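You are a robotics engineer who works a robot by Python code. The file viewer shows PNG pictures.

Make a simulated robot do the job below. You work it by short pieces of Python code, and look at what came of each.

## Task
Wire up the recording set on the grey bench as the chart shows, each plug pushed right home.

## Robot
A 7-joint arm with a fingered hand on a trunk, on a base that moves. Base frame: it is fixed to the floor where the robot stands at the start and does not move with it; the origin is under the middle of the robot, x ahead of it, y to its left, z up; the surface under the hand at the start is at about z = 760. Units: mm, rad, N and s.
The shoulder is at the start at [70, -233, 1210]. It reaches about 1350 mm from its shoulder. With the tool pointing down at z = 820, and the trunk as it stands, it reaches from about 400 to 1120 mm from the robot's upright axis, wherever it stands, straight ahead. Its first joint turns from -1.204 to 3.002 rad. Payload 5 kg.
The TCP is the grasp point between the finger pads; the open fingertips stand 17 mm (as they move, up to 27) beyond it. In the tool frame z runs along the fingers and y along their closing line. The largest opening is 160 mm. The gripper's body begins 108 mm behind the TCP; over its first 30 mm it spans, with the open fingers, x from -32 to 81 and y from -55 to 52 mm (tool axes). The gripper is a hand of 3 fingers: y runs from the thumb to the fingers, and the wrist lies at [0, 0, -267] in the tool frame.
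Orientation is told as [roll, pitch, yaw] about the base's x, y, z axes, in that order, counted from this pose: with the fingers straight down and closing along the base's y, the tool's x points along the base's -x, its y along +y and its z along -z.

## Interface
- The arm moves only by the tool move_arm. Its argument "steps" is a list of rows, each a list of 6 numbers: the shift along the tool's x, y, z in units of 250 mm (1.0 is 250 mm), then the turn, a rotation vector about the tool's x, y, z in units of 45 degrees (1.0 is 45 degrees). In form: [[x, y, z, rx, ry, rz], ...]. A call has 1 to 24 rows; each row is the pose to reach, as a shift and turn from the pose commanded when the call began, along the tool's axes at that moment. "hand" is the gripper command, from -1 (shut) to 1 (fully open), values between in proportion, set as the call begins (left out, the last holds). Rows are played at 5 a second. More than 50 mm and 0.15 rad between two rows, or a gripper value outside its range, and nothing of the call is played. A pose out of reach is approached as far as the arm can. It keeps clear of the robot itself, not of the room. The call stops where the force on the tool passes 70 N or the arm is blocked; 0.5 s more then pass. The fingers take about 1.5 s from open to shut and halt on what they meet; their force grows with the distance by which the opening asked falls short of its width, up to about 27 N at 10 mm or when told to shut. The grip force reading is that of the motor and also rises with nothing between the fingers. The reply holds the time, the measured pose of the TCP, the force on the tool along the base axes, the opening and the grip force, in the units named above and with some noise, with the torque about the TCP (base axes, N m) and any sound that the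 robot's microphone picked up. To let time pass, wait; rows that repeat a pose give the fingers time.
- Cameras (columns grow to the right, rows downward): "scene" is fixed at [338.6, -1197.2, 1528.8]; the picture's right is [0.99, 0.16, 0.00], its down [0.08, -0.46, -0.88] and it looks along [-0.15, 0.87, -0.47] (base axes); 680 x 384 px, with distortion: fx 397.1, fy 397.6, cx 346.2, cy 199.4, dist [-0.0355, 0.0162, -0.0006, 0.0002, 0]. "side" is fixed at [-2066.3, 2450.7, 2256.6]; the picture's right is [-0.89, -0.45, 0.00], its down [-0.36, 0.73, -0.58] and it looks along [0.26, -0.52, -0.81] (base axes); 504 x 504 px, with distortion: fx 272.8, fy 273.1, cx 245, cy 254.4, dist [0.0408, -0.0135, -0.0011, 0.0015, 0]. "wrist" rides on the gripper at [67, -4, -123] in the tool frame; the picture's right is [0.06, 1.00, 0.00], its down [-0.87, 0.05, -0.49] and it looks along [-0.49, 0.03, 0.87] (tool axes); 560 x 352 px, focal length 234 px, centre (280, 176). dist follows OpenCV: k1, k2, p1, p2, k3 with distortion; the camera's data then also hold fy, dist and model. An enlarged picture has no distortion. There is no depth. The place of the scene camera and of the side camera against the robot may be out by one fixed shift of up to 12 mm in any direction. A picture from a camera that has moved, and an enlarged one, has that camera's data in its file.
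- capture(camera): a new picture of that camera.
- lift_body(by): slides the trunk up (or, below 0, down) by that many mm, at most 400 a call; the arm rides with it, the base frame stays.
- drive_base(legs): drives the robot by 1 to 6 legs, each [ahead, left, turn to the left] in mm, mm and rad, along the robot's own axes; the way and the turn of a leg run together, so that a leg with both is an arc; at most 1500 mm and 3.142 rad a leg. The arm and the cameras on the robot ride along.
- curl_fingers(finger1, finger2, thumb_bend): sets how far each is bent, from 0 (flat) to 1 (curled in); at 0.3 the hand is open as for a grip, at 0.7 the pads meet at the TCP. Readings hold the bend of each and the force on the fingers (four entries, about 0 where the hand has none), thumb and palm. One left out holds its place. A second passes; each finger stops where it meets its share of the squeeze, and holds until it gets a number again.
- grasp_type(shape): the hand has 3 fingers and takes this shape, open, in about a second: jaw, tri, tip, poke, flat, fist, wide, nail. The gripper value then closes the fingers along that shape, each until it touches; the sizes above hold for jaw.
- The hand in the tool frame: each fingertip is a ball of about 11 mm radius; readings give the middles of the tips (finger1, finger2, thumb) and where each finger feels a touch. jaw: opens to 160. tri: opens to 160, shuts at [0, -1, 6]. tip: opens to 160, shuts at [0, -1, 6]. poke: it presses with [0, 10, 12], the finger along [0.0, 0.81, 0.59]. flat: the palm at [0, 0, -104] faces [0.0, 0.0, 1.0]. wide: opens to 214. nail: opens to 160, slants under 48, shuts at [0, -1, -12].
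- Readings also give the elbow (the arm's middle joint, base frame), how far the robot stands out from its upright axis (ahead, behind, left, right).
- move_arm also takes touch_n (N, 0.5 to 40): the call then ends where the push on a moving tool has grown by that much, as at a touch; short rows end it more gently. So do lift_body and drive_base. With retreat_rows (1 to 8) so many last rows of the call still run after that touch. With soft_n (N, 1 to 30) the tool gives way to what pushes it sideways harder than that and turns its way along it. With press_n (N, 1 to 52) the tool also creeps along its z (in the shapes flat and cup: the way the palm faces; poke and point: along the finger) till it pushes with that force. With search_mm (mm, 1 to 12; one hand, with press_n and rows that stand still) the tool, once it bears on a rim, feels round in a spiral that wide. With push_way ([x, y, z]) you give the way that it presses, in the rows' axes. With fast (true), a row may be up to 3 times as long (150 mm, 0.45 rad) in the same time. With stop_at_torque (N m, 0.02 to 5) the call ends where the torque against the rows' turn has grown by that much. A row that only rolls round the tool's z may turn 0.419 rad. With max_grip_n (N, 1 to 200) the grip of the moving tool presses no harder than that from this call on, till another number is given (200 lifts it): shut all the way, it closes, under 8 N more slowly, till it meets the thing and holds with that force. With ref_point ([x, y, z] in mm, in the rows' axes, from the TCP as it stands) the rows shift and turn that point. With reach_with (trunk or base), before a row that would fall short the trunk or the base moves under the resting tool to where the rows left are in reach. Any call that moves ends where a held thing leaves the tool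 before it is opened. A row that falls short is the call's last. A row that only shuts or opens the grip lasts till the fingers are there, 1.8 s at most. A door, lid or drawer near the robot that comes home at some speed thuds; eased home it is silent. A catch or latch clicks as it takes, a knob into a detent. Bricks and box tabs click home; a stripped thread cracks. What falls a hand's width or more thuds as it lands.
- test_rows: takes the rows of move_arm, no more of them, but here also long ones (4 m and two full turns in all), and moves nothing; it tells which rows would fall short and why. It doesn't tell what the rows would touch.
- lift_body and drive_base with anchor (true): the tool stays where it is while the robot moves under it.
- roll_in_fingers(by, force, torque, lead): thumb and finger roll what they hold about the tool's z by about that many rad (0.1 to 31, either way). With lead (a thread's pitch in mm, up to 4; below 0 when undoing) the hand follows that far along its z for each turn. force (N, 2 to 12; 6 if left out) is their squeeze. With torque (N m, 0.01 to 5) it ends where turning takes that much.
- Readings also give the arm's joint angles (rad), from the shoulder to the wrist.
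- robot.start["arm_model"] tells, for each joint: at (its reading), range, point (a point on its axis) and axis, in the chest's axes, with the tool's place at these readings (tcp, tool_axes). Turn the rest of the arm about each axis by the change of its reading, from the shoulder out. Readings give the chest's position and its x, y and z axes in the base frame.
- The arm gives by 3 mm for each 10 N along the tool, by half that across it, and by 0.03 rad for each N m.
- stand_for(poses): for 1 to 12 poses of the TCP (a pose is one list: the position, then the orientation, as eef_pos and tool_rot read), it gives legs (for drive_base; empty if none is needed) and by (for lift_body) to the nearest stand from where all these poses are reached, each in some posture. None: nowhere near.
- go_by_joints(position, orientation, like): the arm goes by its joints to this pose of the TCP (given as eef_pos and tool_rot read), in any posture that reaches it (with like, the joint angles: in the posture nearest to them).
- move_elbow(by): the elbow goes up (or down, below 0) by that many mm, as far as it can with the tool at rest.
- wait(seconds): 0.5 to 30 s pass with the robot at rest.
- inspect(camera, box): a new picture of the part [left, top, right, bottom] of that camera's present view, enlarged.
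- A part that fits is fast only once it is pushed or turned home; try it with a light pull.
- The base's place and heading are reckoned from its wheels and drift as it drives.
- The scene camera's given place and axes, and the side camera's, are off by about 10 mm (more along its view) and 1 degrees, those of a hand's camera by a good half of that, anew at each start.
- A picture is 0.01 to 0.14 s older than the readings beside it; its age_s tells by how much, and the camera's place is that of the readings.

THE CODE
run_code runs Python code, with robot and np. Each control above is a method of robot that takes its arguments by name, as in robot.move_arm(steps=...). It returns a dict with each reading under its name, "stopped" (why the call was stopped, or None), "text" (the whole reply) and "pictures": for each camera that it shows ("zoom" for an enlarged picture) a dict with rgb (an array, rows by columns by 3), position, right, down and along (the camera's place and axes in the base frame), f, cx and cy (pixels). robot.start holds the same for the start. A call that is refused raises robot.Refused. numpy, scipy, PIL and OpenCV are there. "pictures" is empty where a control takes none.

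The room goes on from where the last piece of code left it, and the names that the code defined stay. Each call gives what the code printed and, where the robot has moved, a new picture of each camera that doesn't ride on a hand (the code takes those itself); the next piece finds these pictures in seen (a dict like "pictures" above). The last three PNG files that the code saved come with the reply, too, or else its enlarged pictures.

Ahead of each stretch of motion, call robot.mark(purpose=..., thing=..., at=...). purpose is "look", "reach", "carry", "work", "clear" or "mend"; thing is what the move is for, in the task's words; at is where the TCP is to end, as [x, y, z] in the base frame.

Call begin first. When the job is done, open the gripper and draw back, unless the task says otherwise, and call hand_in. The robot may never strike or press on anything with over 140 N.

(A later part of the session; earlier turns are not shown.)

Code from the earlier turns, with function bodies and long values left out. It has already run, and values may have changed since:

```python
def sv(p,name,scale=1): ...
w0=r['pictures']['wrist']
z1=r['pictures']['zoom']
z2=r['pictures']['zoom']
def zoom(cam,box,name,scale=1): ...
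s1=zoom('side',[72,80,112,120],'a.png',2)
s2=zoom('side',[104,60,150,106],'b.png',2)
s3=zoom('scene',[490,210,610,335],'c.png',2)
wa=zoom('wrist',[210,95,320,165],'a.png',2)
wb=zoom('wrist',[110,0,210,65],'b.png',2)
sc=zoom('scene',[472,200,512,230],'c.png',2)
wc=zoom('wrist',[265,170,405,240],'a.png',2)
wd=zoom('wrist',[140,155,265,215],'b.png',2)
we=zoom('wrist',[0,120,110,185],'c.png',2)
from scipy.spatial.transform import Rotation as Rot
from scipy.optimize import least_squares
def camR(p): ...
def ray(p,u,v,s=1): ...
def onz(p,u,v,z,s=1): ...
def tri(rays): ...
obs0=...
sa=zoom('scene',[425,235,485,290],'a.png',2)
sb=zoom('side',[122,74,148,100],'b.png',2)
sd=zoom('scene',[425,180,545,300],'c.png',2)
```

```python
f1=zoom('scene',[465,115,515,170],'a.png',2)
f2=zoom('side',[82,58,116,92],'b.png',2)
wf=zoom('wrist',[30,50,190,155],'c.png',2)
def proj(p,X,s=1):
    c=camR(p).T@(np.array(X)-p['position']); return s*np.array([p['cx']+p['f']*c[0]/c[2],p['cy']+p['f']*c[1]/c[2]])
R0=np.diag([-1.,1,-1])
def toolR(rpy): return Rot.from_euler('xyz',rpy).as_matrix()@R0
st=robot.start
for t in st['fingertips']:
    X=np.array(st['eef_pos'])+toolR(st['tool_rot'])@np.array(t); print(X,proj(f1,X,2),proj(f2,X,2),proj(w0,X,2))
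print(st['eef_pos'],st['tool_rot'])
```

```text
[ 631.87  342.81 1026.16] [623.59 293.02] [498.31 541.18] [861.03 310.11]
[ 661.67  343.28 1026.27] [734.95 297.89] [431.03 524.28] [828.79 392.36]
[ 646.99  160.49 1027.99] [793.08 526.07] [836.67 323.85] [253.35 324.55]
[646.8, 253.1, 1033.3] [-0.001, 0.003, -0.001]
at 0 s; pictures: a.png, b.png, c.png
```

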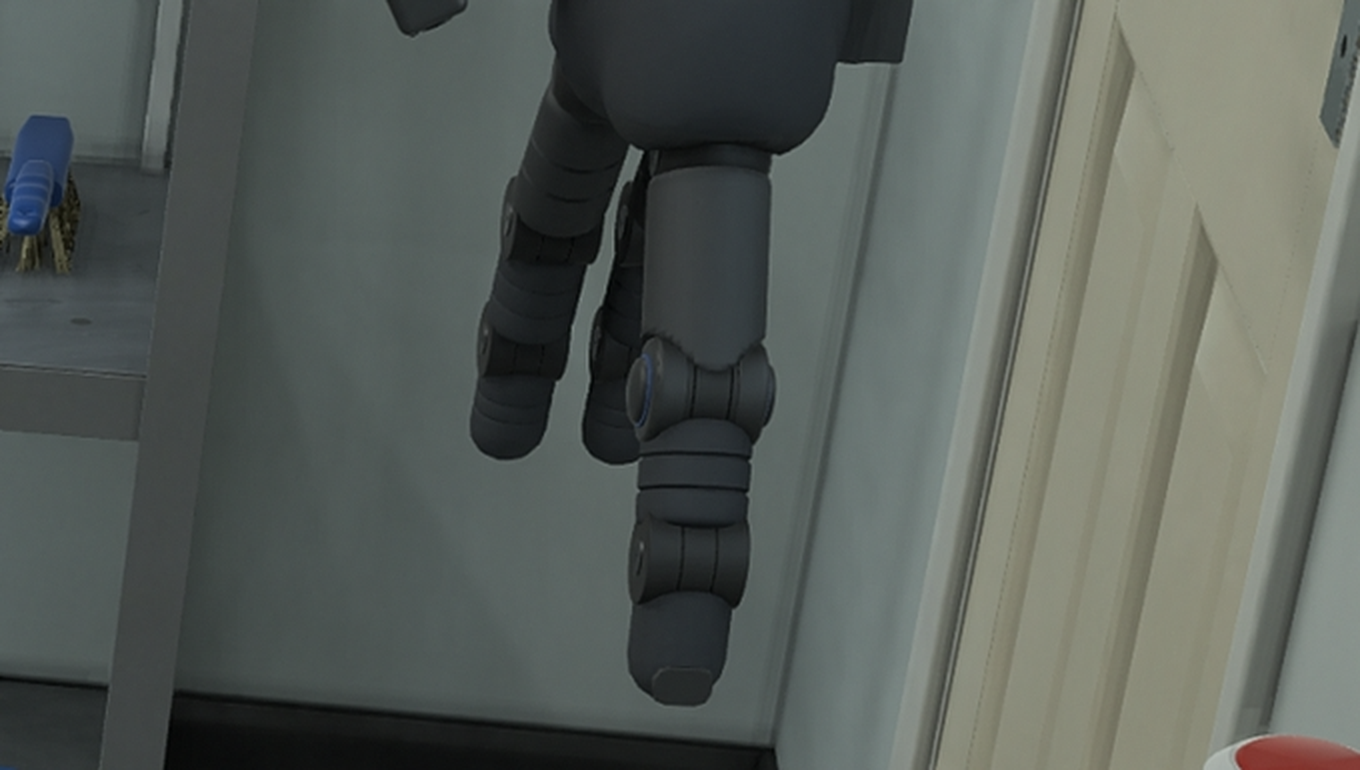

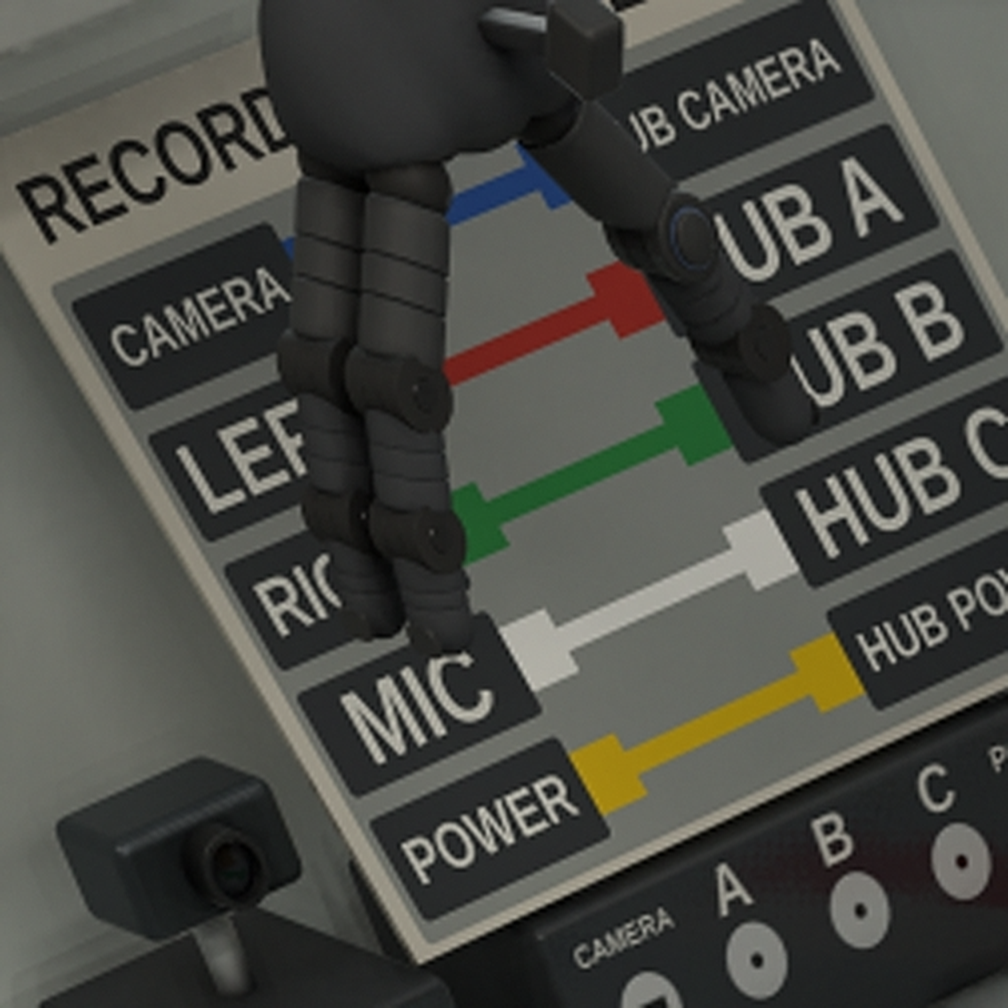

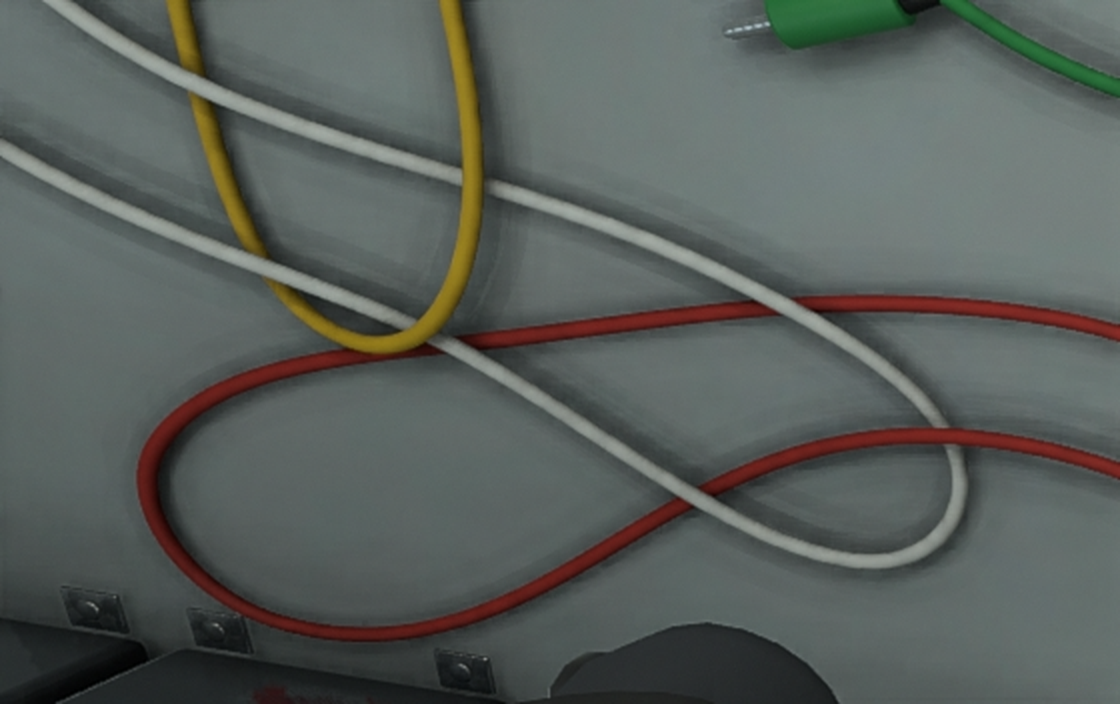

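```python
Rt0=toolR(st['tool_rot']); P0=np.array(st['eef_pos'])
for p in (w0,wa,wb,wc,wd,we,wf): p['cam']='wrist'; p['Rt']=Rt0; p['Pt']=P0
for p in (s3,sc,sa,sd,f1,z1): p['cam']='scene'
for p in (s1,s2,sb,f2,z2): p['cam']='side'
print(Rt0.T@(w0['position']-P0), Rt0.T@camR(w0))
OBS=[]  # name, pic, u, v (picture px), sigma px
def add(n,p,u,v,s=2,sg=1.0): OBS.append((n,p,u/s-0.25*(s==2),v/s-0.25*(s==2),sg))
for k,v in obs0.items():
    if k in('sc1','sc2'): continue
    for p,u,w in v: add(k,p,u,w,sg=1.5 if 'tip' in k else 0.8)
for n,a,b in [('sL1',(952,299),(853,90)),('sL2',(666,252),(863,137)),('sC1',(440,212),(872,177)),('sC2',(139,162),(882,232))]:
    add(n,wc,*a); add(n,sd,*b)
add('sH1',wd,985,272); add('sH1',sd,895,283)
add('LEFT',sd,880,61,sg=1.5); add('CAM',sd,900,151,sg=1.5)
add('y1tip',sa,398,126,sg=1.5); add('y1tip',sb,612,793,sg=3)
add('y2tip',sa,358,208,sg=1.5); add('y2tip',sb,708,751,sg=3)
add('w1tip',sa,734,606,sg=1.5); add('w1tip',sb,803,547,sg=2)
add('w2tip',sa,894,692,sg=1.5); add('w2tip',sb,778,501,sg=2)
KNOWN={}
for n,t,a,b,c in zip(['F1','F2','TH'],st['fingertips'],[(509,424),(619,428),(678,657)],[(440,622),(372,606),(778,408)],[(862,315),(829,395),(262,322)]):
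    KNOWN[n]=P0+Rt0@np.array(t); add(n,f1,*a,sg=4); add(n,f2,*b,sg=4); add(n,w0,*c,sg=3)
CAL={c:np.zeros(6) for c in('scene','side','wrist')}
def corr(p,cal=None):
    c=(cal or CAL)[p['cam']]; R=camR(p)
    return np.array(p['position'])+R@c[:3], R@Rot.from_rotvec(c[3:]).as_matrix()
def cproj(p,X,s=1,cal=None):
    o,R=corr(p,cal); c=R.T@(np.array(X)-o); return s*np.array([p['cx']+p['f']*c[0]/c[2],p['cy']+p['f']*c[1]/c[2]])
def cray(p,u,v,s=1):
    o,R=corr(p); d=R@np.array([(u/s-p['cx'])/p['f'],(v/s-p['cy'])/p['f'],1]); return o,d/np.linalg.norm(d)
def conz(p,u,v,z,s=1):
    o,d=cray(p,u,v,s); return o+d*(z-o[2])/d[2]
PTS={}
def BA(extra=None,verbose=True):
    global CAL,PTS
    names=sorted({o[0] for o in OBS}-set(KNOWN))
    for n in names:
        if n not in PTS: PTS[n]=tri([cray(p,u,v) for m,p,u,v,s in OBS if m==n])[0]
    cams=['scene','side','wrist']
    x0=np.concatenate([CAL[c] for c in cams]+[PTS[n] for n in names])
    def un(x): return {c:x[6*i:6*i+6] for i,c in enumerate(cams)},{n:x[18+3*i:21+3*i] for i,n in enumerate(names)}
    def f(x):
        cal,pts=un(x); pts.update(KNOWN); r=[]
        for n,p,u,v,s in OBS:
            sg=np.hypot(s,p['f']*0.0015) if p['cam']=='wrist' and n not in KNOWN else s
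            r+=list((cproj(p,pts[n],1,cal)-[u,v])/sg)
        for c in cams:
            r+=list(cal[c][:3]/(4 if c=='wrist' else 12))+list(cal[c][3:]/(0.008 if c=='wrist' else 0.015))
        if extra: r+=list(extra(pts))
        return np.array(r)
    s=least_squares(f,x0,x_scale='jac',loss='soft_l1',f_scale=2); CAL,pp=un(s.x); PTS.update(pp)
    if verbose:
        print('cost',s.cost,len(OBS)); 
        for c in cams: print(c,CAL[c][:3],np.degrees(CAL[c][3:]))
        for n in names: print(n,PTS[n],[np.round(np.linalg.norm(cproj(p,PTS[n])-[u,v]),1) for m,p,u,v,s in OBS if m==n])
def ex(pts):
    z=np.array([pts[n][2] for n in('sL1','sL2','sC1','sC2','sH1','sc3','sc4')]); return list((z-z.mean())/0.5)
BA(ex)
```

```text
[  67.86   -4.59 -121.59] [[ 0.06 -0.87 -0.49]
 [ 1.    0.05  0.03]
 [-0.   -0.49  0.87]]
cost 5.831802247735861 69
scene [ 1.86 -9.87 -3.3 ] [1.04 0.85 0.43]
side [ 3.21 -1.37 -0.41] [0.37 0.27 0.2 ]
wrist [-1.23 -0.49 -0.98] [-0.11  0.05 -0.16]
A [799.79 130.95 803.33] [np.float64(0.5), np.float64(0.1), np.float64(0.4)]
B [793.94  81.26 802.97] [np.float64(0.4), np.float64(0.4), np.float64(0.4)]
C [787.59  31.29 803.5 ] [np.float64(0.1), np.float64(0.1)]
CAM [822.35 304.11 802.75] [np.float64(0.6), np.float64(0.3), np.float64(0.2)]
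LEFT [839.55 437.76 803.23] [np.float64(0.6), np.float64(0.2), np.float64(0.5)]
MIC [ 758.03 -199.03  803.62] [np.float64(0.1), np.float64(0.1)]
POW [ 769.78 -106.92  803.16] [np.float64(0.2), np.float64(0.1), np.float64(0.0)]
RIGHT [ 745.91 -290.79  803.75] [np.float64(0.0), np.float64(0.0)]
g1tip [567.68  24.36 765.84] [np.float64(0.4), np.float64(0.4), np.float64(0.6)]
g2tip [606.8   33.97 766.63] [np.float64(0.4), np.float64(0.6), np.float64(0.5)]
hCAM [806.4  180.6  803.23] [np.float64(0.5), np.float64(0.4), np.float64(0.4)]
hPOW [781.22 -17.64 803.51] [np.float64(0.0), np.float64(0.0)]
r1tip [684.19 203.17 766.59] [np.float64(1.4), np.float64(0.8), np.float64(1.0)]
r2tip [723.59 206.42 767.  ] [np.float64(0.8), np.float64(0.3), np.float64(0.3)]
sC1 [820.82 342.29 763.97] [np.float64(0.2), np.float64(0.2)]
sC2 [810.89 267.15 764.  ] [np.float64(0.4), np.float64(0.3)]
sH1 [803.82 203.99 763.88] [np.float64(0.4), np.float64(0.4)]
sL1 [838.   475.78 763.96] [np.float64(0.4), np.float64(0.4)]
sL2 [828.46 400.47 764.03] [np.float64(0.5), np.float64(0.4)]
sc3 [767.7  -75.31 763.96] [np.float64(0.0), np.float64(0.0)]
sc4 [ 759.92 -136.6   764.02] [np.float64(0.1), np.float64(0.1)]
w1tip [ 539.87 -173.47  766.19] [np.float64(0.5), np.float64(1.3)]
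w2tip [ 571.2  -199.08  766.56] [np.float64(0.3), np.float64(0.7)]
y1tip [475.99  13.5  765.42] [np.float64(0.4), np.float64(2.1)]
y2tip [464.25 -26.56 766.19] [np.float64(0.4), np.float64(2.1)]
at 0 s; pictures: none, as the robot has not moved
```

```python
S={k:PTS[k].copy() for k in('LEFT','CAM','hCAM','A','B','C','hPOW','POW','MIC','RIGHT')}
XY=np.array([S[k][:2] for k in S]); m=np.polyfit(XY[:,1],XY[:,0],1); print(m,np.degrees(np.arctan(m[0])),XY[:,0]-np.polyval(m,XY[:,1]))
YAW=-np.arctan(m[0])
def plug(p,fr,re,tip=None,z=766.5,s=2):
    a=conz(p,*fr,z,s); b=conz(p,*re,z,s); d=a-b
    print('mid',(a+b)/2,'yaw %.1f len %.1f'%(np.degrees(np.arctan2(d[1],d[0])),np.linalg.norm(d)), '' if tip is None else 'pin %.1f'%np.linalg.norm(conz(p,*tip,z,s)-a))
    return (a+b)/2,np.arctan2(d[1],d[0])
PL={}
PL['r1']=plug(wa,(320,194),(146,197),(402,192)); PL['r2']=plug(wa,(343,424),(177,426),(421,422))
PL['g1']=plug(wb,(228,228),(440,181),(135,245)); PL['g2']=plug(wb,(370,575),(572,533),(281,592))
PL['y1']=plug(sa,(434,133),(547,155),(398,126)); PL['y2']=plug(sa,(395,216),(510,239),(358,208))
PL['w1']=plug(sa,(767,581),(840,526),(734,606)); PL['w2']=plug(sa,(928,665),(1002,608),(894,692))
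print('dia',np.linalg.norm(conz(wa,230,159,766.5,2)-conz(wa,230,232,766.5,2)),'pin',np.linalg.norm(conz(wa,360,186,766.5,2)-conz(wa,360,200,766.5,2)))
for a,b in [((670,292),(570,353)),((692,331),(625,345)),((834,266),(520,266)),((814,226),(468,276)),((768,497),(783,312)),((922,478),(730,226))]:
    print(tri([cray(wa,*a,2),cray(sc,*b,2)]))
# chart corners
for nm,a,b in [('chartBL',(wc,98,413),(sd,934,120)),('chartBR',(we,454,603),(sd,1022,443))]:
    print(nm,tri([cray(*a,2),cray(*b,2)]))
def RT(yaw,pitch,roll=0):
    # tool for a plug pointing along yaw; fingers lean forward by pitch
    return Rot.from_euler('z',yaw).as_matrix()@Rot.from_euler('x',roll).as_matrix()@Rot.from_euler('y',-pitch).as_matrix()@R0
def rpy(R): return Rot.from_matrix(R@R0.T).as_euler('xyz')
print(RT(0,0.5))
for k,(c,y) in PL.items():
    print(k,robot.stand_for(poses=[list(c)+list(rpy(RT(y,0.45)))])['text'][:200])
```

```text
[  0.13 783.39] 7.301310131292193 [ 0.08 -0.01 -0.13 -0.38  0.14  0.19  0.1   0.09  0.14 -0.22]
mid [686.21 175.39 766.5 ] yaw 94.7 len 28.8 pin 13.6
mid [725.91 178.67 766.5 ] yaw 94.4 len 28.8 pin 13.6
mid [561.76  51.16 766.5 ] yaw -76.4 len 29.0 pin 12.7
mid [600.63  60.57 766.5 ] yaw -76.4 len 29.1 pin 12.9
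mid [498.37   6.55 766.5 ] yaw 167.8 len 28.2 pin 9.0
mid [486.76 -32.52 766.5 ] yaw 167.8 len 28.0 pin 9.1
mid [ 557.56 -152.05  766.5 ] yaw -129.0 len 29.5 pin 13.1
mid [ 589.41 -176.98  766.5 ] yaw -129.6 len 29.6 pin 13.6
dia 12.123850722808372 pin 2.317170666828146
(array([693.86, 248.39, 776.18]), array([0.94, 0.94]))
(array([701.57, 252.31, 775.87]), array([0.27, 0.27]))
(array([689.04, 274.76, 776.77]), array([0.42, 0.42]))
(array([681.66, 271.03, 776.53]), array([0.64, 0.64]))
(array([728.88, 267.18, 776.13]), array([0.75, 0.75]))
(array([724.36, 293.09, 777.02]), array([0.16, 0.16]))
chartBL (array([823.23, 258.75, 847.17]), array([0.32, 0.32]))
chartBR (array([778.46, -97.83, 847.01]), array([0.45, 0.45]))
[[-0.88  0.    0.48]
 [ 0.    1.    0.  ]
 [-0.48  0.   -0.88]]
r1 legs: []
by: 0.0
r2 legs: []
by: 0.0
g1 legs: [[-150.0, 0.0, 0.0]]
by: 0.0
g2 legs: [[-75.0, 0.0, 0.0]]
by: 0.0
y1 legs: []
by: 0.0
y2 legs: []
by: 0.0
w1 legs: [[0.0, 0.0, 0.524]]
by: 0.0
w2 legs: [[0.0, 75.0, 0.0], [0.0, 0.0, 0.262]]
by: 0.0
at 0 s; pictures: scene, side
```

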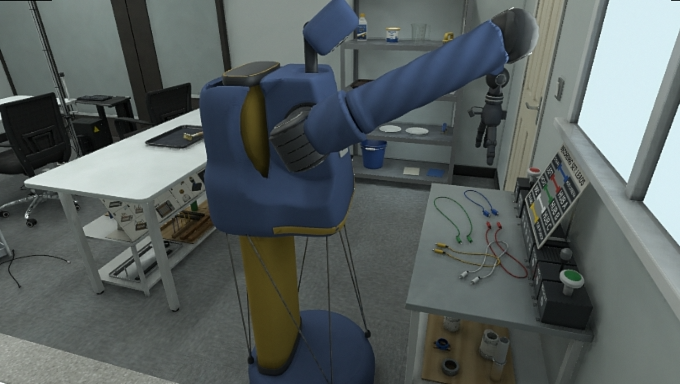

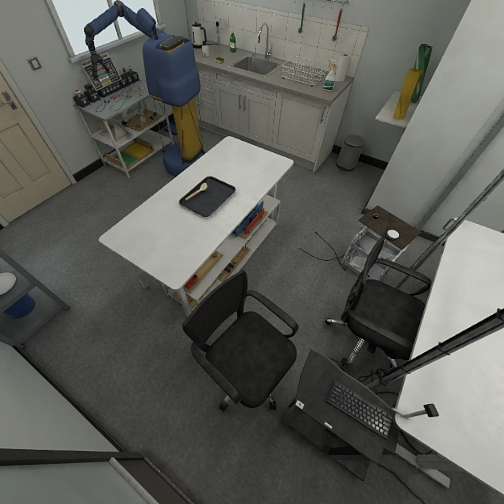

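```python
AM=st['arm_model']; qa=np.array(AM['at']); QR=np.array(AM['range']); JP=np.array(AM['point']); JA=np.array(AM['axis']); JA/=np.linalg.norm(JA,axis=1)[:,None]
last=dict(st)
def fk(q,ch=None,full=False):
    ch=ch or last
    R=np.eye(3); t=np.zeros(3); pts=[]
    for i in range(7):
        pts.append(R@JP[i]+t)
        Ri=Rot.from_rotvec(JA[i]*(q[i]-qa[i])).as_matrix(); t=t+R@(JP[i]-Ri@JP[i]); R=R@Ri
    C=np.array(ch['chest axes']).T; c=np.array(ch['chest position'])
    P=c+C@(R@np.array(AM['tcp'])+t); Rr=C@R@np.array(AM['tool_axes']).T
    return (P,Rr,[c+C@p for p in pts]) if full else (P,Rr)
print(fk(np.array(st['joint angles']),full=True))
def ik(P,R,q0,ch=None,w=0.3):
    def f(q):
        p,r=fk(q,ch); return np.concatenate([p-P,300*Rot.from_matrix(r@R.T).as_rotvec(),w*(q-q0), w*3*((q-QR.mean(1))/(QR[:,1]-QR[:,0])*2)**5])
    s=least_squares(f,np.clip(q0,QR[:,0]+.03,QR[:,1]-.03),bounds=(QR[:,0]+.02,QR[:,1]-.02)); return s.x,np.linalg.norm(s.fun[:6])
q0=np.array(st['joint angles'])
for pitch in (0.3,0.5):
    print('pitch',pitch)
    for k,(c,y) in PL.items():
        y=y%(2*np.pi) if y<-1.6 else y
        qq=q0.copy(); qq[6]=np.clip(q0[6]-y,-3,3)
        q,e=ik(c,RT(y,pitch),qq); print(k,q,round(e,1),fk(q,full=True)[2][3])
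    for k in ('LEFT','A','hPOW','MIC','RIGHT'):
        q,e=ik(S[k]-[20,0,0],RT(YAW,pitch),q0); print(k,q,round(e,1),fk(q,full=True)[2][3])
```

```text
(array([ 642.2 ,  253.81, 1037.48]), array([[-1.,  0.,  0.],
       [ 0.,  1.,  0.],
       [-0.,  0., -1.]]), [array([  70. , -145.3, 1210.1]), array([  70.  , -233.2 , 1210.14]), array([ 218.14, -224.98, 1289.94]), array([ 565.93, -168.9 , 1468.66]), array([ 598.03,  248.  , 1387.85]), array([ 640.99,  253.55, 1304.19]), array([ 641.21,  253.58, 1249.18])])
pitch 0.3
r1 [ 1.63  0.24 -1.87  1.75 -0.99  0.05 -0.14] 0.0 [ 623.51 -333.68 1231.69]
r2 [ 1.63  0.22 -1.87  1.65 -0.99  0.1  -0.2 ] 0.0 [ 625.39 -322.81 1231.28]
g1 [ 1.7   0.1  -1.94  1.9  -1.45  0.07  2.98] 54.3 [ 629.55 -254.28 1268.34]
g2 [ 1.71  0.07 -1.96  1.83 -1.45  0.07  2.98] 35.6 [ 629.25 -237.89 1274.52]
y1 [ 1.73  0.38 -2.    2.11 -1.08  0.23 -1.23] 0.0 [ 599.63 -410.58 1280.53]
y2 [ 1.74  0.46 -2.02  2.17 -1.09  0.2  -1.26] 0.0 [ 585.06 -449.72 1279.09]
w1 [ 1.89  0.39 -2.24  2.1  -1.19  0.2  -2.44] 0.0 [ 581.19 -418.11 1356.46]
w2 [ 1.9   0.42 -2.26  2.04 -1.2   0.21 -2.53] 0.0 [ 574.04 -436.64 1356.67]
LEFT [ 1.46 -0.38 -1.54  0.88 -1.44 -0.42  1.34] 23.5 [ 574.54   10.78 1156.83]
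A [ 1.83  0.06 -2.06  1.68 -1.12 -0.08  1.74] 0.0 [ 617.88 -231.29 1339.54]
hPOW [ 1.84  0.32 -2.08  1.89 -1.12 -0.18  1.66] 0.0 [ 597.92 -379.75 1339.53]
MIC [ 1.83  0.68 -2.07  2.04 -1.15 -0.26  1.44] 0.0 [ 516.09 -561.3  1311.49]
RIGHT [ 1.82  0.87 -2.05  2.07 -1.16 -0.28  1.28] 0.0 [ 449.68 -641.14 1289.81]
pitch 0.5
r1 [ 1.51  0.37 -1.77  1.79 -0.88  0.02 -0.26] 0.0 [ 605.37 -402.96 1171.52]
r2 [ 1.52  0.35 -1.77  1.7  -0.89  0.08 -0.3 ] 0.0 [ 609.52 -390.   1174.6 ]
g1 [ 1.81 -0.11 -2.11  1.79 -1.45  0.23  2.98] 67.8 [ 613.8  -137.77 1320.13]
g2 [ 1.81 -0.13 -2.13  1.73 -1.45  0.21  2.98] 48.0 [ 611.69 -127.53 1321.17]
y1 [ 1.69  0.4  -2.    2.   -1.07  0.43 -1.34] 0.0 [ 597.96 -422.78 1257.46]
y2 [ 1.7   0.48 -2.01  2.06 -1.08  0.41 -1.37] 0.0 [ 582.93 -460.2  1258.12]
w1 [ 1.91  0.23 -2.33  1.99 -1.22  0.39 -2.47] 0.0 [ 600.01 -334.78 1370.41]
w2 [ 1.92  0.26 -2.35  1.93 -1.23  0.4  -2.56] 0.0 [ 596.56 -350.71 1370.9 ]
LEFT [ 1.42 -0.38 -1.54  0.97 -1.45 -0.65  1.41] 18.0 [ 572.07   10.78 1137.13]
A [ 1.85  0.02 -2.1   1.77 -1.15 -0.31  1.87] 0.0 [ 616.1  -209.11 1344.75]
hPOW [ 1.85  0.29 -2.12  1.99 -1.15 -0.42  1.79] 0.0 [ 602.09 -361.11 1342.21]
MIC [ 1.8   0.69 -2.08  2.14 -1.15 -0.54  1.52] 0.0 [ 515.75 -566.02 1296.49]
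RIGHT [ 1.76  0.92 -2.01  2.17 -1.14 -0.56  1.31] 0.0 [ 435.85 -657.92 1261.96]
at 0 s; pictures: none, as the robot has not moved
```

```python
PL['b1']=(np.array([691.5,261.6,768]),np.radians(-61.2)); PL['b2']=(np.array([726.5,280.5,768]),np.radians(-61.2))
NF=np.array([np.cos(YAW),np.sin(YAW),0]); LF=np.array([-np.sin(YAW),np.cos(YAW),0]); UP=np.array([0,0,1.])
pitch=0.45
poses={k:(c,RT(y,pitch)) for k,(c,y) in PL.items()}
poses.update({k:(S[k]-18*NF,RT(YAW,pitch)) for k in S})
def pl(k): return list(poses[k][0])+list(rpy(poses[k][1]))
for ks in (['LEFT'],['CAM'],['hCAM'],['b1','b2'],['LEFT','CAM','r1','r2','b1','b2','A','hCAM'],['LEFT','RIGHT','g1','g2','w1','w2','y1','y2','r1','b1','MIC','CAM'],['RIGHT','g1','g2','w1','w2','y1','y2','B','MIC']):
    print(ks,robot.stand_for(poses=[pl(k) for k in ks])['text'])
def chest(x,y,h,dz=0):
    Rz=Rot.from_euler('z',h).as_matrix()
    return {'chest axes':Rz.T,'chest position':np.array([x,y,1209.6+dz])+Rz@np.array([10,0,0])}
def margin(P,R,ch,q0):
    def f(q):
        p,r=fk(q,ch); mm=np.minimum(q-QR[:,0],QR[:,1]-q)
        return np.concatenate([p-P,300*Rot.from_matrix(r@R.T).as_rotvec(),2*np.exp(-mm/0.2),0.05*(q-q0)])
    s=least_squares(f,q0,max_nfev=40); q=s.x; return np.minimum(q-QR[:,0],QR[:,1]-q).min(),q,np.linalg.norm(s.fun[:6])
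import time; t=time.time()
keys=['LEFT','CAM','A','RIGHT','r2','b1','b2','g1','g2','y2','w1','w2']
print(keys)
for b in [(0,0,0,0),(0,0,0,100),(0,0,0,-100),(-100,0,0,0),(-100,150,0,0),(-100,150,-0.13,0),(-50,250,-0.13,0),(-150,250,-0.13,0),(-150,0,0.2,0),(-200,100,0,0)]:
    ch=chest(*b); out=[]
    for k in keys:
        y=PL[k][1] if k in PL else YAW
        y=y%(2*np.pi) if y<-1.6 else y
        qq=q0.copy(); qq[6]=q0[6]-y+b[2]
        mg,q,e=margin(*poses[k],ch,qq); out.append(mg if e<5 else -9)
    print(b,np.array(out))
print(time.time()-t)
```

```text
['LEFT'] legs: [[75.0, 75.0, 0.0]]
by: 0.0
['CAM'] legs: []
by: 0.0
['hCAM'] legs: []
by: 0.0
['b1', 'b2'] legs: [[0.0, 75.0, 0.0]]
by: 0.0
['LEFT', 'CAM', 'r1', 'r2', 'b1', 'b2', 'A', 'hCAM'] legs: [[75.0, 75.0, 0.0]]
by: 0.0
['LEFT', 'RIGHT', 'g1', 'g2', 'w1', 'w2', 'y1', 'y2', 'r1', 'b1', 'MIC', 'CAM'] legs: [[-75.0, 300.0, 0.0]]
by: 0.0
['RIGHT', 'g1', 'g2', 'w1', 'w2', 'y1', 'y2', 'B', 'MIC'] legs: [[-150.0, 225.0, 0.0]]
by: 0.0
['LEFT', 'CAM', 'A', 'RIGHT', 'r2', 'b1', 'b2', 'g1', 'g2', 'y2', 'w1', 'w2']
(0, 0, 0, 0) [-0.06  0.15  0.38  0.36  0.65 -0.03 -0.06 -0.27 -0.19  0.41  0.25  0.23]
(0, 0, 0, 100) [-0.05  0.16  0.37  0.44  0.63 -0.03 -0.07 -0.25 -0.17  0.46  0.25  0.24]
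(0, 0, 0, -100) [-0.07  0.15  0.4   0.31  0.65 -0.02 -0.05 -0.26 -0.18  0.35  0.26  0.23]
(-100, 0, 0, 0) [-0.14  0.14  0.39  0.43  0.63 -0.05 -0.1  -0.07  0.01  0.44  0.22  0.2 ]
(-100, 150, 0, 0) [ 0.16  0.38  0.42  0.47  0.62  0.18  0.15 -0.03  0.04  0.36  0.16  0.09]
(-100, 150, -0.13, 0) [0.03 0.25 0.44 0.5  0.62 0.06 0.02 0.03 0.1  0.37 0.14 0.06]
(-50, 250, -0.13, 0) [ 0.21  0.41  0.44  0.5   0.61  0.21  0.18 -0.    0.07  0.32  0.07 -0.01]
(-150, 250, -0.13, 0) [ 0.16  0.38  0.46  0.53  0.59  0.19  0.15  0.2   0.22  0.3  -0.06 -0.11]
(-150, 0, 0.2, 0) [ 0.11  0.34  0.39  0.4   0.63  0.15  0.1  -0.06  0.02  0.4   0.18  0.16]
(-200, 100, 0, 0) [-0.14  0.25  0.43  0.41  0.6   0.07 -0.    0.14  0.2   0.35  0.06 -0.01]
10.516064167022705
at 0 s; pictures: scene, side
```

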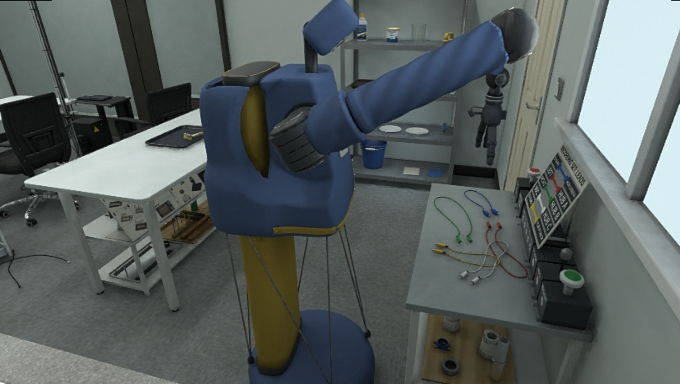

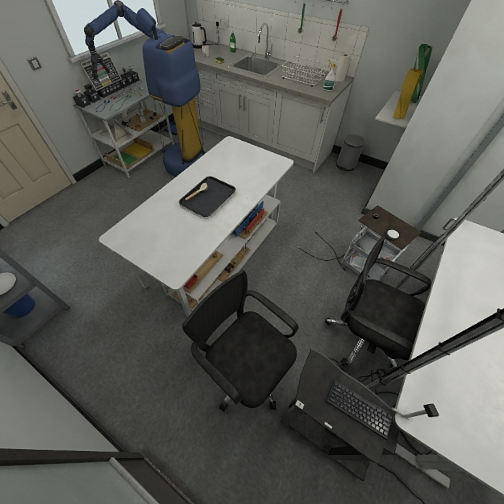

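```python
keys=['LEFT','b2','g1','g2','y2','w1','w2']
print(keys)
for b in [(-150,150,0,0),(-150,200,0,0),(-150,200,0,100),(-150,200,0,200),(-180,180,0,0),(-180,120,0.1,0),(-200,50,0.2,0),(-200,100,0.2,0),(-220,0,0.3,0),(-120,220,-0.05,0),(-130,180,-0.05,100)]:
    ch=chest(*b); out=[]
    for k in keys:
        y=PL[k][1] if k in PL else YAW
        y=y%(2*np.pi) if y<-1.6 else y
        qq=q0.copy(); qq[6]=q0[6]-y+b[2]
        mg,q,e=margin(*poses[k],ch,qq); out.append(mg if e<5 else -9)
    print(b,np.array(out))
sc0=st['pictures']['scene']; sc0['cam']='scene'; sd0=st['pictures']['side']; sd0['cam']='side'
print(conz(sc0,150,198,750),conz(sc0,25,182,750),conz(sd0,294,160,750),conz(sd0,178,288,750),conz(sd0,240,139,750))
print(conz(sc0,406,302,760),conz(sc0,431,184,760))
```

```text
['LEFT', 'b2', 'g1', 'g2', 'y2', 'w1', 'w2']
(-150, 150, 0, 0) [0.13 0.13 0.07 0.14 0.34 0.09 0.01]
(-150, 200, 0, 0) [ 0.22  0.2   0.1   0.17  0.31  0.02 -0.05]
(-150, 200, 0, 100) [ 0.23  0.2   0.12  0.19  0.34  0.02 -0.04]
(-150, 200, 0, 200) [ 0.24  0.19  0.18  0.21  0.37  0.01 -0.04]
(-180, 180, 0, 0) [ 0.16  0.16  0.15  0.2   0.32  0.   -0.06]
(-180, 120, 0.1, 0) [0.17 0.17 0.07 0.15 0.34 0.09 0.02]
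(-200, 50, 0.2, 0) [0.11 0.13 0.05 0.12 0.35 0.14 0.08]
(-200, 100, 0.2, 0) [0.24 0.17 0.07 0.14 0.32 0.1  0.02]
(-220, 0, 0.3, 0) [0.02 0.1  0.04 0.12 0.36 0.14 0.11]
(-120, 220, -0.05, 0) [ 0.22  0.2   0.08  0.15  0.32  0.03 -0.04]
(-130, 180, -0.05, 100) [0.16 0.13 0.09 0.16 0.36 0.07 0.  ]
[-748.21  224.64  750.  ] [-1440.4    292.93   750.  ] [-1515.46   299.66   750.  ] [-1323.41  1879.73   750.  ] [-916.67  211.47  750.  ]
[ 379.28 -296.7   760.  ] [482.64 537.26 760.  ]
at 0 s; pictures: none, as the robot has not moved
```

```python
def upd(r):
    global last
    last=dict(r); return r
def cur(): return np.array(last['eef_pos']),toolR(last['tool_rot'])
def show(r=None,tips=False):
    r=r or last
    print('t',r['t'],'pos',r['eef_pos'],'rot',r['tool_rot'],'F',r['wrist_force'],'T',r['ft_torque'],'w',r['width'],'grip',r['gripper_force'],'stop',r['stopped'])
    print('   q',r['joint angles'],'tips',r['fingertips'],'ff',r['finger forces'])
def GR(yaw,pitch,mir=False,roll=0):
    R=RT(yaw,pitch,roll); return R@np.diag([-1.,-1,1]) if mir else R
from scipy.interpolate import CubicSpline, PchipInterpolator
def rows_for(way,step=40,ang=0.13,ease=True):
    # way: list of (P,R); smooth path through them from the present pose
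    P0,Rc=cur(); Ps=[P0]+[np.array(w[0],float) for w in way]; Rs=[Rc]+[w[1] for w in way]
    cost=[max(np.linalg.norm(Ps[i+1]-Ps[i])/step,Rot.from_matrix(Rs[i].T@Rs[i+1]).magnitude()/ang,1e-3) for i in range(len(way))]
    T=np.r_[0,np.cumsum(cost)]
    from scipy.spatial.transform import Slerp
    sl=Slerp(T,Rot.from_matrix(Rs)); pc=PchipInterpolator(T,np.array(Ps))
    tt=np.linspace(0,T[-1],600); PP=pc(tt); RR=sl(tt)
    d=np.maximum(np.linalg.norm(np.diff(PP,axis=0),axis=1)/step,(RR[:-1].inv()*RR[1:]).magnitude()/ang)+1e-9
    s=np.r_[0,np.cumsum(d)]; n=max(1,int(np.ceil(s[-1]-1e-6)))
    ts=np.clip(np.interp(np.arange(1,n+1)/n*s[-1],s,tt),0,T[-1])
    return [(pc(t),sl(t).as_matrix()) for t in ts]
def to_rows(ps,base=None):
    P0,Rc=base or cur(); out=[]; prev=np.zeros(3)
    for P,R in ps:
        rv=Rot.from_matrix(Rc.T@R).as_rotvec(); a=np.linalg.norm(rv)
        if a>1e-6:
            alt=rv*(a-2*np.pi)/a
            if np.linalg.norm(alt-prev)<np.linalg.norm(rv-prev): rv=alt
        prev=rv
        out.append([float(x) for x in np.r_[Rc.T@(P-P0)/250,rv/(np.pi/4)]])
    return out
def go(way,step=42,ang=0.135,w=None,test=False,**kw):
    ps=rows_for(way,step,ang)
    if test:
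        ii=np.unique(np.linspace(0,len(ps)-1,min(24,len(ps))).round().astype(int))
        print(len(ps),robot.test_rows(steps=to_rows([ps[i] for i in ii]))['text']); return
    if w is not None: kw['hand']=float(np.clip(w/80-1,-1,1))
    n=int(np.ceil(len(ps)/24)); k=int(np.ceil(len(ps)/n))
    for i in range(0,len(ps),k):
        r=upd(robot.move_arm(steps=to_rows(ps[i:i+k]),**kw))
        if r['stopped']: break
    show(); return r
def wz(box,name=None,scale=2):
    r=robot.inspect(camera='wrist',box=[int(b) for b in box]) if box is not None else robot.capture(camera='wrist')
    p=r['pictures']['zoom' if box is not None else 'wrist']; p['cam']='wrist'; p['Pt'],p['Rt']=cur()
    if name: sv(p,name,scale)
    return p
def fz(cam,X,half,name=None,scale=2):
    base=sc0 if cam=='scene' else sd0
    o,R=corr(base); c=R.T@(np.array(X)-o); x,y=c[:2]/c[2]; k=base['dist']; r2=x*x+y*y; g=1+k[0]*r2+k[1]*r2*r2
    u,v=base['cx']+base['f']*x*g,base['cy']+base['fy']*y*g
    hy=half*(0.565 if cam=='scene' else 1)
    p=robot.inspect(camera=cam,box=[int(u-half),int(v-hy),int(u+half),int(v+hy)])['pictures']['zoom']; p['cam']=cam
    if name: sv(p,name,scale)
    return p
robot.mark(purpose='reach',thing='white lead plug',at=[589,-177,770])
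r=upd(robot.grasp_type(shape='nail')); print(r['text'])
wz(None,'a.png'); fz('scene',cur()[0]+[0,0,40],60,'b.png')
c,y=PL['w2']; a=np.array([np.cos(y),np.sin(y),0])
go([(c+[0,0,90]-40*a,GR(y,0.45,True)),(c,GR(y,0.45,True))],test=True)
```

```text
t: 0.9
eef_pos: [646.7, 253.2, 1033.3]
tool_rot: [-0.001, 0.003, -0.001]
wrist_force: [0.0, -0.1, -0.5]
ft_torque: [-0.01, 0.0, -0.04]
width: 159.9
gripper_force: 0.0
shape: nail
bend: [0.3, 0.3, 0.3]
finger forces: [0.2, 0.1, 0.0, 0.1, 0.0, 0.0]
fingertips: [[15.0, 89.7, 7.1], [-14.8, 90.2, 6.9], [-0.3, -92.6, 5.4]]
joint angles: [2.065, -0.049, -1.775, 1.635, -1.307, 0.475, 1.698]
elbow: [567.9, -170.7, 1468.6]
trunk travel left (down, up): [-600.0, 340.0]
robot x, y, heading: [-2.4, -3.1, -0.001]
stands out: [702.0, 280.0, 355.0, 307.0]
chest position: [5.6, -0.9, 1209.6]
chest axes: [[1.0, 0.0, -0.0046], [0.0, 1.0, 0.0007], [0.0046, -0.0007, 1.0]]
14 every row is in reach
fingertips at the last pose, as now bent (base frame): [[509.0, -132.0, 767.0], [526.0, -111.0, 754.0], [658.0, -237.0, 763.0]]
at 1 s; pictures: scene, side, a.png, b.png
```

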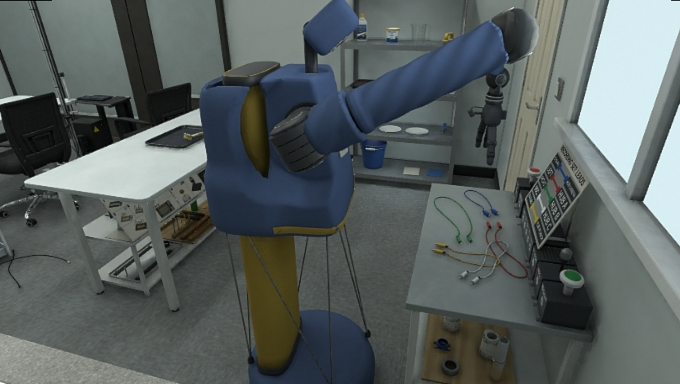

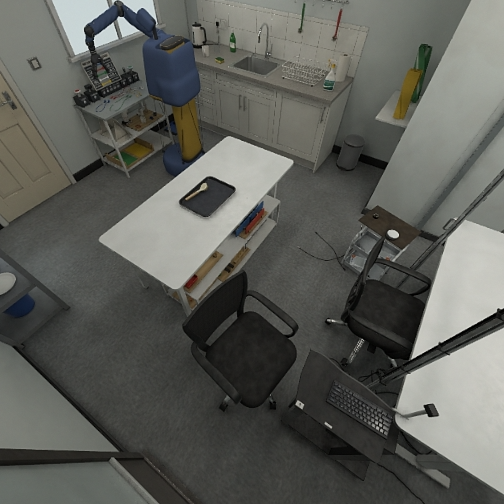

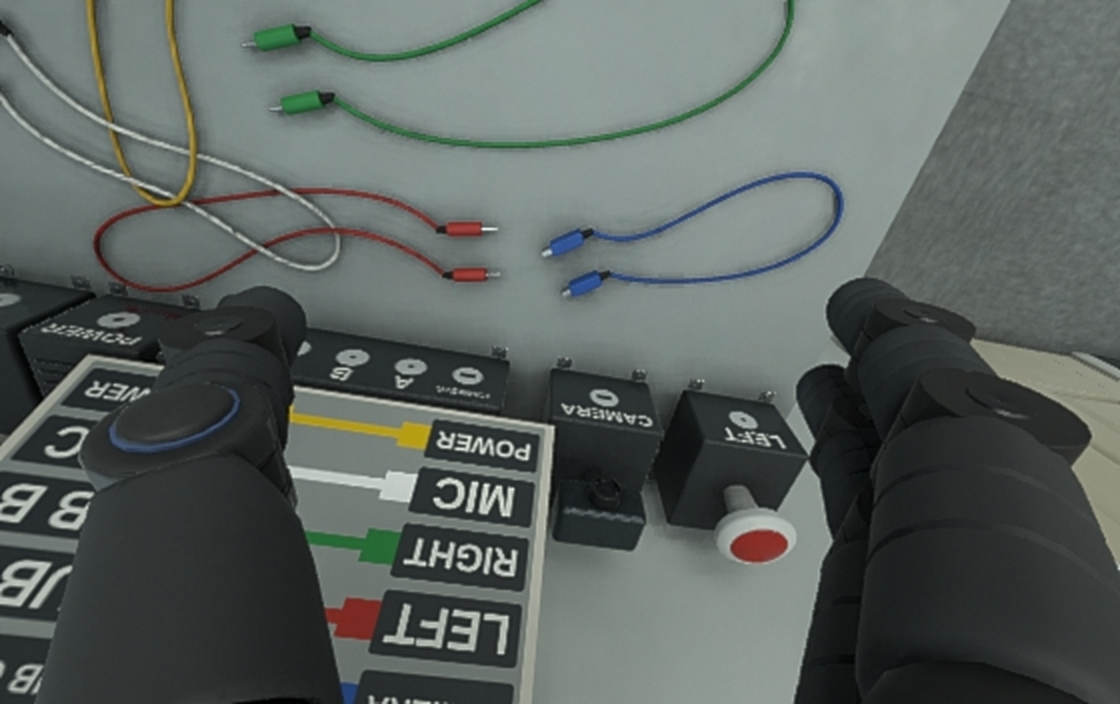

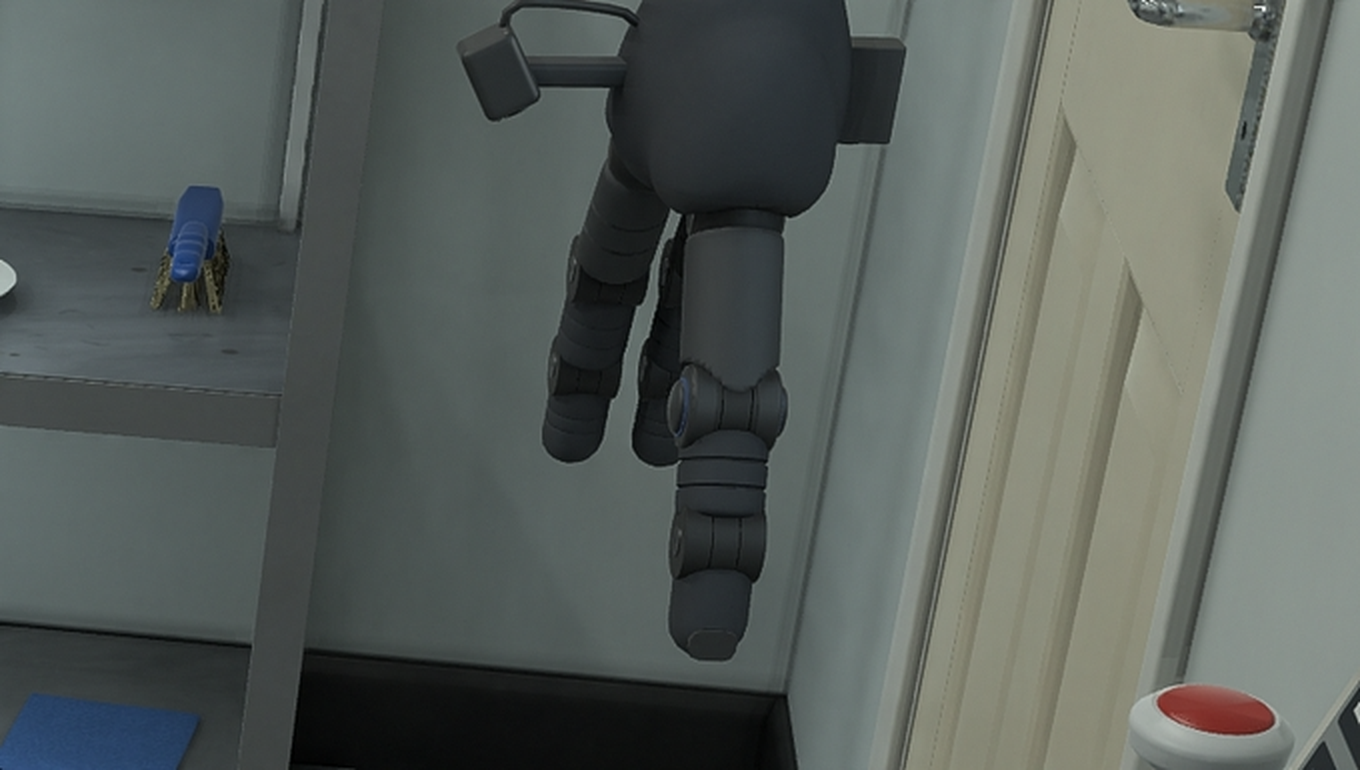

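```python
c,y=PL['w2']; a=np.array([np.cos(y),np.sin(y),0])
Rg=GR(y,0.45,True)
go([(c+[0,0,60],Rg)],w=24)
p1=wz(None,'a.png'); p2=fz('scene',cur()[0]+[0,0,10],60,'b.png'); p3=fz('side',cur()[0]+[0,0,10],20,'c.png')
print(last['text'])
```

```text
t 4.4 pos [588.5, -175.0, 827.5] rot [-0.005, 0.445, 0.879] F [-0.3, 0.0, 0.4] T [-0.03, 0.02, 0.05] w 24.8 grip 0.1 stop None
   q [2.018, 0.305, -2.309, 2.014, -1.237, 0.426, 0.616] tips [[13.6, 22.0, -12.1], [-14.9, 22.9, -11.7], [0.7, -24.1, -14.3]] ff [0.2, 0.0, 0.1, 0.0, 0.1, 0.0]
t: 4.4
eef_pos: [588.5, -175.0, 827.5]
tool_rot: [-0.005, 0.445, 0.879]
wrist_force: [-0.3, 0.0, 0.4]
ft_torque: [-0.03, 0.02, 0.05]
width: 24.8
gripper_force: 0.1
shape: nail
bend: [0.7, 0.7, 0.54]
finger forces: [0.2, 0.0, 0.1, 0.0, 0.1, 0.0]
fingertips: [[13.6, 22.0, -12.1], [-14.9, 22.9, -11.7], [0.7, -24.1, -14.3]]
joint angles: [2.018, 0.305, -2.309, 2.014, -1.237, 0.426, 0.616]
elbow: [574.4, -373.4, 1423.7]
joints allow a turn about the tool's z of: [2.443, -3.665]
trunk travel left (down, up): [-600.0, 340.0]
robot x, y, heading: [-2.4, -3.1, -0.001]
stands out: [709.0, 280.0, 280.0, 470.0]
chest position: [5.4, -3.4, 1209.8]
chest axes: [[1.0, -0.0001, -0.0047], [0.0001, 1.0, 0.0027], [0.0047, -0.0027, 1.0]]
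at 4 s; pictures: scene, side, a.png, b.png, c.png
```

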